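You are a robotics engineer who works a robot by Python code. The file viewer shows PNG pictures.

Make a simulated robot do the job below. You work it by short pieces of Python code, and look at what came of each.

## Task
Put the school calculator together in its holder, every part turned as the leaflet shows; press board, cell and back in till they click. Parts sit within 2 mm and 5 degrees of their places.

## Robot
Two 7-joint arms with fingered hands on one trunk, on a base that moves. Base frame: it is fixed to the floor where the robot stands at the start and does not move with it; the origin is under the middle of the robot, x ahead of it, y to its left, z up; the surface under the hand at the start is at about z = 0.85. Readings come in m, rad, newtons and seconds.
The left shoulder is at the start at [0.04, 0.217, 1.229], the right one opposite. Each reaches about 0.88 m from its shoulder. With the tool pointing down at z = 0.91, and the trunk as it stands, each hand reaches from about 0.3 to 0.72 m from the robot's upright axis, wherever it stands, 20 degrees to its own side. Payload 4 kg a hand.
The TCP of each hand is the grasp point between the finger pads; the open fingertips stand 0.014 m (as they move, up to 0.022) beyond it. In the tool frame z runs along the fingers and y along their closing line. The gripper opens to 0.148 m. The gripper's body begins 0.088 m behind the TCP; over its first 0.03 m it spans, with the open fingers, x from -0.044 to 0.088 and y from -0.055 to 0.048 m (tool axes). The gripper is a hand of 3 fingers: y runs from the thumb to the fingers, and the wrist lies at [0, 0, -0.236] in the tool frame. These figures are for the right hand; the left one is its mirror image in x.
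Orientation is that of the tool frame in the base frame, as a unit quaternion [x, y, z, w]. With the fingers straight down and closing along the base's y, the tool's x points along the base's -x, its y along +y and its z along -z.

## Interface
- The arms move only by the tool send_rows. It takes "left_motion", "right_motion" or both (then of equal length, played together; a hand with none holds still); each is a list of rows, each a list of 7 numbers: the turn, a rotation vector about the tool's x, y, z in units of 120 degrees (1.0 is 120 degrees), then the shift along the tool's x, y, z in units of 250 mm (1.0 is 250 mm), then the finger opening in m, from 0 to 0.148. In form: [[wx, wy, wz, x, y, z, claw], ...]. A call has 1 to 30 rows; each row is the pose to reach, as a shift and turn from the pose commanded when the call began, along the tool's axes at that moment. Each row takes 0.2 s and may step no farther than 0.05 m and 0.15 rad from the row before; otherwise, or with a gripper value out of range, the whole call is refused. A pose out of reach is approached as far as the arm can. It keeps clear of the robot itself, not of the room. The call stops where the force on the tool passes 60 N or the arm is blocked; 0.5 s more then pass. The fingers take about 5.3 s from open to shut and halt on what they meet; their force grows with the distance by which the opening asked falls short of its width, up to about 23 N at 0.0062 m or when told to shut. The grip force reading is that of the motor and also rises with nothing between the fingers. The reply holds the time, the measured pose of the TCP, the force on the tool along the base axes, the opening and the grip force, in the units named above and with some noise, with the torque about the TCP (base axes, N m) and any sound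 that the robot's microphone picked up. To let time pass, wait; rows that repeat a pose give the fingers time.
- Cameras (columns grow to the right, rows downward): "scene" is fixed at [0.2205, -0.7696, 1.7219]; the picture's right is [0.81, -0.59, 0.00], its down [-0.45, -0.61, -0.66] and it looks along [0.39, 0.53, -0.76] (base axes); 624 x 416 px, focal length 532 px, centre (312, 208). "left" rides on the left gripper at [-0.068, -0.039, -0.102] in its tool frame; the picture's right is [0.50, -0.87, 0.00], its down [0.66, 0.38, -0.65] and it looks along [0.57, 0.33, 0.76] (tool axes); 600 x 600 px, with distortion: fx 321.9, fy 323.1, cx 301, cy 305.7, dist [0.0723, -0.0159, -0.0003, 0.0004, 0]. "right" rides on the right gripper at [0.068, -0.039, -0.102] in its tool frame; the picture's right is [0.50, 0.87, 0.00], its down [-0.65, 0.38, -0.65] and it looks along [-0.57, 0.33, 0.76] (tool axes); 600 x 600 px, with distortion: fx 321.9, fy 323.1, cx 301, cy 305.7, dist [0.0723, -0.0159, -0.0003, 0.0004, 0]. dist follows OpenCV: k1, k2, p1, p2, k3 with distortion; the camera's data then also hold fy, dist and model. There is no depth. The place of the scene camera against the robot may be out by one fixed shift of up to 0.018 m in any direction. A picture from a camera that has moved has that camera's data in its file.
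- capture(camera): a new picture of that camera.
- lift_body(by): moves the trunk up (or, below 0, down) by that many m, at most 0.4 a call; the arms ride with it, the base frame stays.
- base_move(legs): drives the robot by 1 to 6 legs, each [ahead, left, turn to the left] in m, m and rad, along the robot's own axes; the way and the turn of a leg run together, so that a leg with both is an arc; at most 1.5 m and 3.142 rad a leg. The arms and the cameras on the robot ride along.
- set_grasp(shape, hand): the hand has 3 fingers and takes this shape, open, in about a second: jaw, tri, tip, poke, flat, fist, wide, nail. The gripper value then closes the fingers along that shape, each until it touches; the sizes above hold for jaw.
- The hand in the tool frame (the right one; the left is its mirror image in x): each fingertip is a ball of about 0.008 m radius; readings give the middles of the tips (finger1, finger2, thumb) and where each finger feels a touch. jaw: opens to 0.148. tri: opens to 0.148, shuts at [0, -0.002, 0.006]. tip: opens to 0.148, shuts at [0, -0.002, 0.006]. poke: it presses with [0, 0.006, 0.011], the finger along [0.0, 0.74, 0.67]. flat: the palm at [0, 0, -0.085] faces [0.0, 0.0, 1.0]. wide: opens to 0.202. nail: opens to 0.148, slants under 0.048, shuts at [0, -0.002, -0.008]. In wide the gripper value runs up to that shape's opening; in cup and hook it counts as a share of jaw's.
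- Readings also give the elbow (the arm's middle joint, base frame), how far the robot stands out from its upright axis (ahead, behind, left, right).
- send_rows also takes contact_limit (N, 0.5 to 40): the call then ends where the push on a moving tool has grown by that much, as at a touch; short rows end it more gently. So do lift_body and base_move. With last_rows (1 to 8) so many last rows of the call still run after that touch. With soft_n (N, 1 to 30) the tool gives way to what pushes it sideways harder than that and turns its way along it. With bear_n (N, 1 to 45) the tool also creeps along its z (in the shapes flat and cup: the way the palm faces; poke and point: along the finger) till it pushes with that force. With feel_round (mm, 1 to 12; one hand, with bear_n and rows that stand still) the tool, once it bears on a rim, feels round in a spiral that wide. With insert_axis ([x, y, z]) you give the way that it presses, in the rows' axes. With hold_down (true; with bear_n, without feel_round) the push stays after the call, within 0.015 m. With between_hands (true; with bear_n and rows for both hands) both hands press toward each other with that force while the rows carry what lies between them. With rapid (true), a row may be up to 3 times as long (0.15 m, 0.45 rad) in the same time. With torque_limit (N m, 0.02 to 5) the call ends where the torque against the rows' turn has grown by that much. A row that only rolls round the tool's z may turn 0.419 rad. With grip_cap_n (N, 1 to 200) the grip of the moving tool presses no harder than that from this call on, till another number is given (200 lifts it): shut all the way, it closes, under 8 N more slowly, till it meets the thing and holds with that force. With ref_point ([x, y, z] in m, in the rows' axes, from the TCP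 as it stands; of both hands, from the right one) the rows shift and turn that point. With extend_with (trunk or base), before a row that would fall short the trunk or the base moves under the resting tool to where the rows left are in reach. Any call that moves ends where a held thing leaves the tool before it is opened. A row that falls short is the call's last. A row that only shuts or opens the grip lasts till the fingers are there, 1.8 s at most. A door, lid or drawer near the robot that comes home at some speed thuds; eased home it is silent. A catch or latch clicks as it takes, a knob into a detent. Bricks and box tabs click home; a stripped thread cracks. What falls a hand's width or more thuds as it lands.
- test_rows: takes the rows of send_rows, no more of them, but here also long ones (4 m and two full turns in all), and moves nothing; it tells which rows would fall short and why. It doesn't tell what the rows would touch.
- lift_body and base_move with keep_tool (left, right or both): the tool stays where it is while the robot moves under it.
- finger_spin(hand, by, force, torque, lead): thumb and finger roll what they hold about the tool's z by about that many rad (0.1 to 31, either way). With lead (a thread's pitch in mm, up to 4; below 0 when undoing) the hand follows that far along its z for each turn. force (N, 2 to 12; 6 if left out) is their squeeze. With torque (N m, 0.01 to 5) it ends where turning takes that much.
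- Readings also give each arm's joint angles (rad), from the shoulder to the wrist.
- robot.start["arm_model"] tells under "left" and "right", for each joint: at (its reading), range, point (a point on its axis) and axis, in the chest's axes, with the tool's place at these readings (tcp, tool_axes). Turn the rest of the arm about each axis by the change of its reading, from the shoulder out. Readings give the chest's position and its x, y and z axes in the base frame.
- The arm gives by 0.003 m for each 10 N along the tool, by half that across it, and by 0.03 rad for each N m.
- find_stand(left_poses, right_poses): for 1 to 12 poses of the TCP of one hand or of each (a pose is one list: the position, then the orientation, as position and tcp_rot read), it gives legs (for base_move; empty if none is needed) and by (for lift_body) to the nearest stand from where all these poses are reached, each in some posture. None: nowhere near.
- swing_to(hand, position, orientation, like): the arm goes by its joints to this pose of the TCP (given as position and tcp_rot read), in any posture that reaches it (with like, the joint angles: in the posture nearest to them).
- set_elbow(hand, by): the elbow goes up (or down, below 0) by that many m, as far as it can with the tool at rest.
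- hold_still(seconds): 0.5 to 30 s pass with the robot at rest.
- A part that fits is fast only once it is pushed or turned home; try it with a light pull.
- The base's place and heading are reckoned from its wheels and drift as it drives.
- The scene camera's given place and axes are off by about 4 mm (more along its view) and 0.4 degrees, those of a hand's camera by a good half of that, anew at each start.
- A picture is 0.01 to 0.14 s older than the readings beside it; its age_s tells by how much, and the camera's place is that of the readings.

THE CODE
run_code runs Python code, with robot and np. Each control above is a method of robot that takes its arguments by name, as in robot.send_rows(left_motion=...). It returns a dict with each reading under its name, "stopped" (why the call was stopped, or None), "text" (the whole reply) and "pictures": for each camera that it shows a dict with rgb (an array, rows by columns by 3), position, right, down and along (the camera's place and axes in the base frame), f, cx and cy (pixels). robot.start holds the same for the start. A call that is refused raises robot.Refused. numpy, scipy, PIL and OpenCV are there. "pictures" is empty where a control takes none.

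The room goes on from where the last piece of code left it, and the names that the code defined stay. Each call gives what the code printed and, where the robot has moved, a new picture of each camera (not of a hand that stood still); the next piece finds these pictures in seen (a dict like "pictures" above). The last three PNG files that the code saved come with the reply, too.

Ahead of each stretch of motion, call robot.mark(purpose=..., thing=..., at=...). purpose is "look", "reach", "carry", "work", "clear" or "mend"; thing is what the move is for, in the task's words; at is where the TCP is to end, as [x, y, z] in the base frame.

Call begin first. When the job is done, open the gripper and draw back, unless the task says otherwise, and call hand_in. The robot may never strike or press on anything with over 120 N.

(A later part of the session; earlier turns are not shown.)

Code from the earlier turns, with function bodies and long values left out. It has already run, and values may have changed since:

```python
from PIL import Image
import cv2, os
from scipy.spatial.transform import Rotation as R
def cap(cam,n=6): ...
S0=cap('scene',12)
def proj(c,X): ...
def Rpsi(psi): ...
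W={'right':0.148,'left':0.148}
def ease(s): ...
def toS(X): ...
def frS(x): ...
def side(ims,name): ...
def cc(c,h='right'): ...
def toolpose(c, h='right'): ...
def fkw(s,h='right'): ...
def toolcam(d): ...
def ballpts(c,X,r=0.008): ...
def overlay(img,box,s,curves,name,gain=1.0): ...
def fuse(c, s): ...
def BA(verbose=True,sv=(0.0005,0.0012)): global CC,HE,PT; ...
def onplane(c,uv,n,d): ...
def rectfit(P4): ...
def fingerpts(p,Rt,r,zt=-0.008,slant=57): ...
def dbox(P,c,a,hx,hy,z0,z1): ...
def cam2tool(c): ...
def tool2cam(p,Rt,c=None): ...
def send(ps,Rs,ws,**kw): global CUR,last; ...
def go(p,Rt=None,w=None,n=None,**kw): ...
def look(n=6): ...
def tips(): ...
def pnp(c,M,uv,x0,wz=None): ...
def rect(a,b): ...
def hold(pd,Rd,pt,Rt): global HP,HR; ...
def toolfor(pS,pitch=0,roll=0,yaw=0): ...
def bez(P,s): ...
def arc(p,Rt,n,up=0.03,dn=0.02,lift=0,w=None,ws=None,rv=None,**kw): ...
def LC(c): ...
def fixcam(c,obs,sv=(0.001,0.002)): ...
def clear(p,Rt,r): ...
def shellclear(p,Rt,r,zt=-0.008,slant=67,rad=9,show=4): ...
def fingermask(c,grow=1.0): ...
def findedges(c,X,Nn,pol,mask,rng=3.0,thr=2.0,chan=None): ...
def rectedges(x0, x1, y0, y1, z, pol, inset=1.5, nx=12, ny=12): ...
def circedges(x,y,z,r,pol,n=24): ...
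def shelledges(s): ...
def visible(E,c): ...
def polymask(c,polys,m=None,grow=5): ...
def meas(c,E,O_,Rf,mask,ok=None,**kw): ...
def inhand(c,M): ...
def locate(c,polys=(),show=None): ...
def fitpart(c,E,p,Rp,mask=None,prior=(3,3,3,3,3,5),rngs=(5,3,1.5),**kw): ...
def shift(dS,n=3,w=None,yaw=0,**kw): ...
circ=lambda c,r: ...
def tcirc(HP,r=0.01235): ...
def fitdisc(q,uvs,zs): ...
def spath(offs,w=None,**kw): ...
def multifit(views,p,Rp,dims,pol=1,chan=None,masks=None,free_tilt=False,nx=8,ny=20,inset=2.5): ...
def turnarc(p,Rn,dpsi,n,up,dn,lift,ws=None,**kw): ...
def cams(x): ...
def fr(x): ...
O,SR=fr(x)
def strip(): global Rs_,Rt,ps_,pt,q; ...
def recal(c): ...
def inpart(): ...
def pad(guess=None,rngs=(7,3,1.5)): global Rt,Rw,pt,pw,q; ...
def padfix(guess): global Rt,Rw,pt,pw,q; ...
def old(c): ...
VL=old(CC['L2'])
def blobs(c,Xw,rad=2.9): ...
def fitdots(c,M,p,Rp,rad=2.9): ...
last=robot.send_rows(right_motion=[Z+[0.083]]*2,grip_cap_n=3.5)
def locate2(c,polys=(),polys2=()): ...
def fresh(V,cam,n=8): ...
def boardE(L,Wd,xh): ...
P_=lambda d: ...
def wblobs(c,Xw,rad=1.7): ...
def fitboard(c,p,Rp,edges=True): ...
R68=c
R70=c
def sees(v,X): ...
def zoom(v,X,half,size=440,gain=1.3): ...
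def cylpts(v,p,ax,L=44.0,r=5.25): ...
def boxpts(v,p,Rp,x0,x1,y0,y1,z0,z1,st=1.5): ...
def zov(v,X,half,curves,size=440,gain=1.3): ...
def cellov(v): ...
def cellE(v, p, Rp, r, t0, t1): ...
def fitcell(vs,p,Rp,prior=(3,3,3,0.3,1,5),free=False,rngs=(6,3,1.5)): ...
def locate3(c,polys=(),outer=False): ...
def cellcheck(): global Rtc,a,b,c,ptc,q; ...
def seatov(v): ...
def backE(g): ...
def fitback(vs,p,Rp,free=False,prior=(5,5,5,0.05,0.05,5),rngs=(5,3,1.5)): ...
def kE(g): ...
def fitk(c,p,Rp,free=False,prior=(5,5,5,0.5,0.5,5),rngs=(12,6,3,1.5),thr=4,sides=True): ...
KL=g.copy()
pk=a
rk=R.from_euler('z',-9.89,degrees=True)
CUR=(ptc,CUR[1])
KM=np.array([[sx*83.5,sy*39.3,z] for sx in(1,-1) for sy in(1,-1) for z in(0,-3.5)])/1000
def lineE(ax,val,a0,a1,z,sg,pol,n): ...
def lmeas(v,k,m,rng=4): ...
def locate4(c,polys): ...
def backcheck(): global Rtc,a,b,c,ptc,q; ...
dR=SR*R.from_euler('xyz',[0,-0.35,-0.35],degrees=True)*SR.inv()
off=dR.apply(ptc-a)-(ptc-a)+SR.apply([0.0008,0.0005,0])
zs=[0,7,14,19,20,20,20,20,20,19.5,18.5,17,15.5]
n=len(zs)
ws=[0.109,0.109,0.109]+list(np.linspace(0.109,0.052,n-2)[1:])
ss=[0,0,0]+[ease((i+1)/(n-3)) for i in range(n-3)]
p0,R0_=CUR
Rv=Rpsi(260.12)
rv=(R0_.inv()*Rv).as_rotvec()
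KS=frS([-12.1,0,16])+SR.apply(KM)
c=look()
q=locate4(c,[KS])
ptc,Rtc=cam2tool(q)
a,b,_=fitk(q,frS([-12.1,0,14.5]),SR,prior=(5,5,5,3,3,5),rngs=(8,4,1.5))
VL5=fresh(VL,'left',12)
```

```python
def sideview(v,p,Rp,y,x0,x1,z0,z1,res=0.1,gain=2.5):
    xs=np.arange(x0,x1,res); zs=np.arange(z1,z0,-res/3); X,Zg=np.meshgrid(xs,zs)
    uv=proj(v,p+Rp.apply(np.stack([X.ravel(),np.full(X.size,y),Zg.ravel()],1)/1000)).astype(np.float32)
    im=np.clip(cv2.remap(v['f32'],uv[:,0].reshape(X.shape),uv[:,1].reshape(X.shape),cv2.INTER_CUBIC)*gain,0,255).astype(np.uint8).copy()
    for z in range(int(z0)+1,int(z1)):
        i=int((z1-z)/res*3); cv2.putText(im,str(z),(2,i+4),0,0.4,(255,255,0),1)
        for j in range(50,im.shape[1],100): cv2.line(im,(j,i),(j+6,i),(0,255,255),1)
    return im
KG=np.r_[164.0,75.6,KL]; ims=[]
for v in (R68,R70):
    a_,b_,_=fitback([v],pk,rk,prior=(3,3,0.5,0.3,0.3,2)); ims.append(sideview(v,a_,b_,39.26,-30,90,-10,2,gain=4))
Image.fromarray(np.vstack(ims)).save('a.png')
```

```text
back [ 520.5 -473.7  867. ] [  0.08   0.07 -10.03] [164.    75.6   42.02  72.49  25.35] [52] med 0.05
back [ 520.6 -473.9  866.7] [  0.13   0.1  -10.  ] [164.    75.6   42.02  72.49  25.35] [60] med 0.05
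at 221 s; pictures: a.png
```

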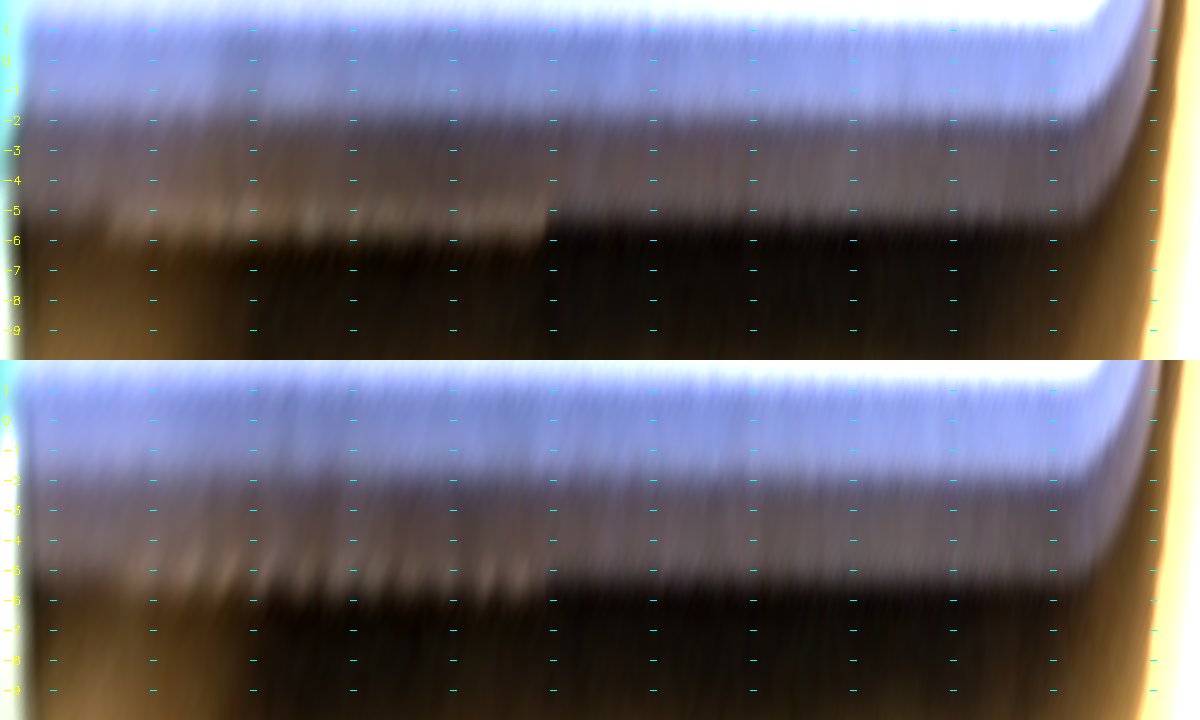

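```python
E_=np.array([0.50,-0.25,1.02])
robot.mark(purpose="clear",thing="assembled calculator",at=[float(x) for x in E_])
n=12; ws=[0.052,0.052]+list(0.052+0.0055*np.arange(1,n+1))
arc(E_,Rpsi(260.12),n,up=0.05,dn=-0.005,lift=2,w=ws[-1],ws=ws)
c=look(10); q=locate4(c,[KS]); Q97=q
a,b,_=fitk(q,frS([-12.1,0,15]),SR,prior=(5,5,5,3,3,5),rngs=(4,2,1.5))
VL5=fresh(VL,'left',12); Image.fromarray(zov(VL5,frS([-12,0,10]),0.11,[],900,1.6)).save('a.png')
s=cap('scene',6); Image.fromarray(np.vstack([S0['rgb'],s['rgb']])).resize((1000,1333),Image.LANCZOS).save('s.png')
```

```text
t 224.1 stop None p [ 0.499  -0.247   1.0204] psi 260.36 z [ 0.  0. -1.] F [-0.4, -0.5, -0.8] T [0.0, -0.03, 0.02] w 0.1165 g 0.1 tips [[0.0586, 0.0339, 0.0062], [-0.0581, 0.033, 0.0063], [0.0, -0.0671, 0.0061]]
   right joints allow a turn about the tool's z of [4.538, -2.094]
fused [ 499.5 -247.  1020.4] 260.36 [ 5.e-04 -6.e-04 -1.e+00]  vs CUR [-0.5  3.   0.4]
locate [-0.8 -1.5 -0.1] n [31, 0, 0, 3, 24, 37] med 0.06 tool in shell [-43.7 -30.2 156.5]
back [ 534.6 -223.9  878.3] [ 0.24  1.   -9.85] in shell [-12.5   0.2  14.5] [0.24 1.   0.03] [42.02 72.49 25.35] [59, 8] med 0.16
left [-1.1  2.4  6. ]
at 224 s; pictures: scene, right, a.png, s.png
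```

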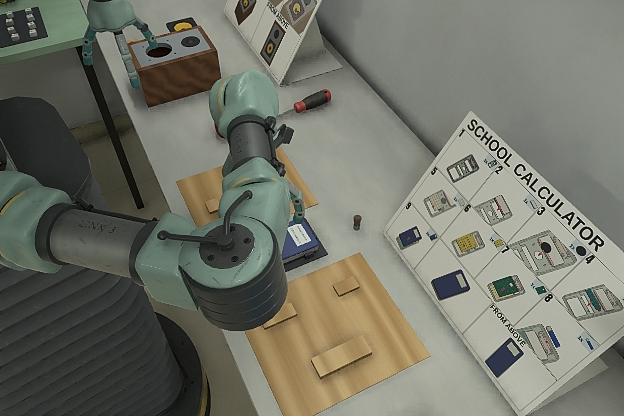

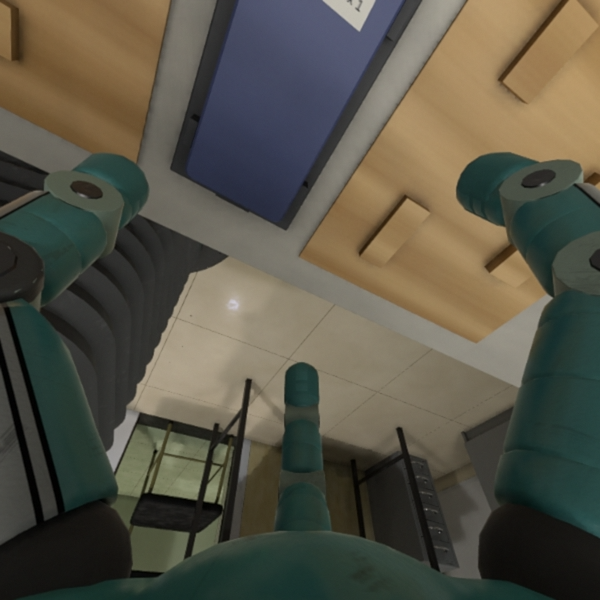

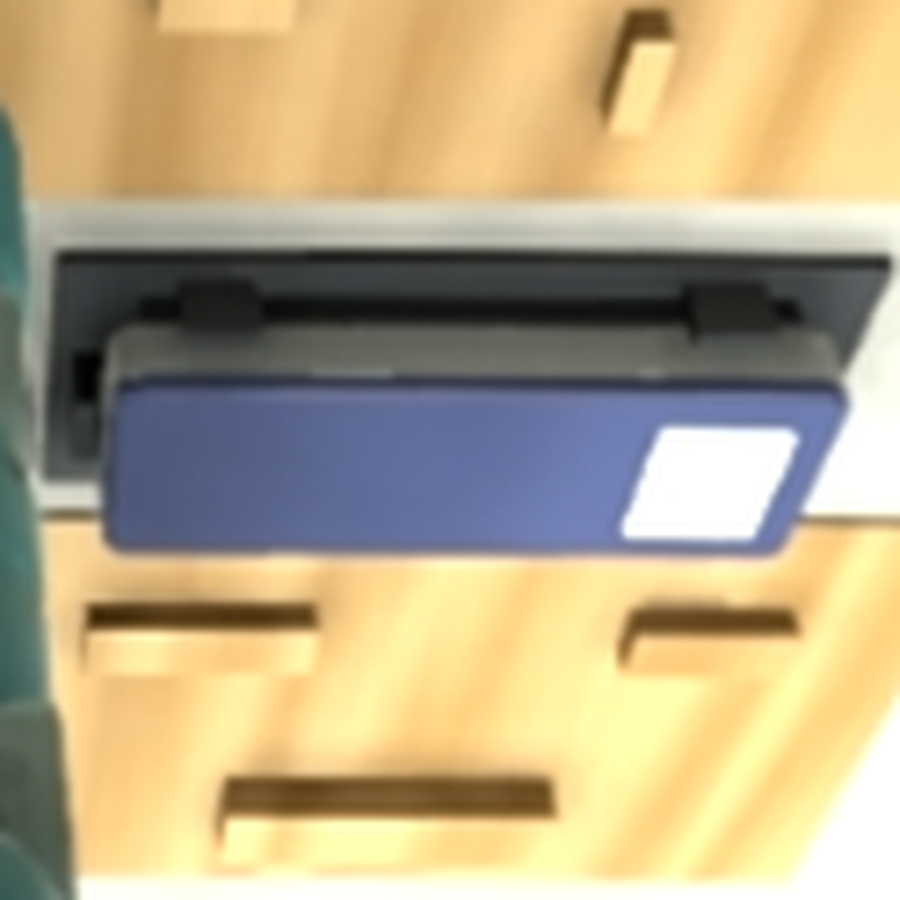

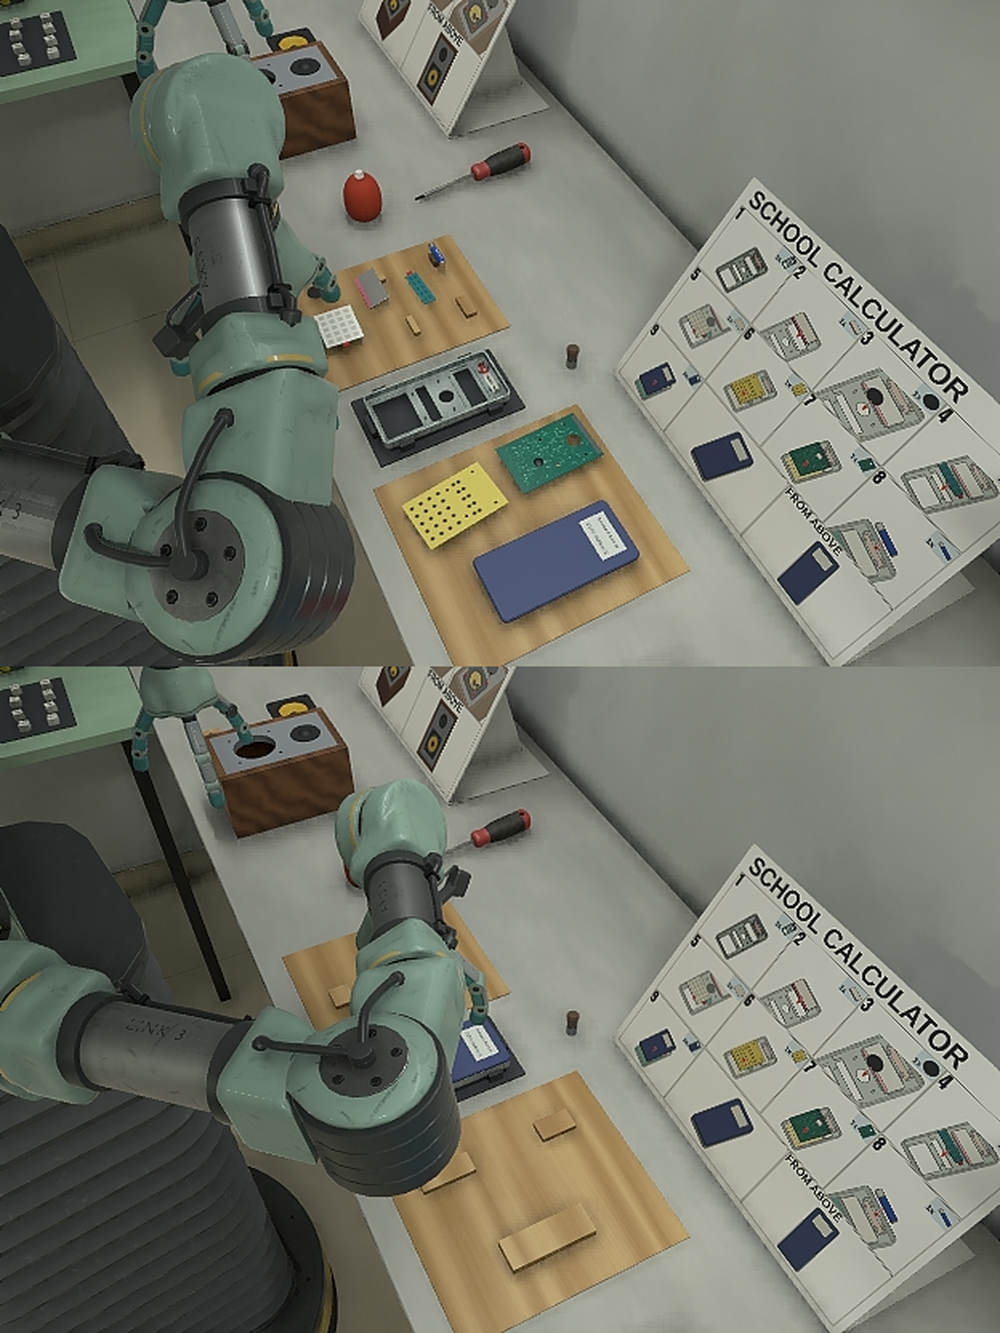

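Request:
hand_in()

```text
Handed in.
```

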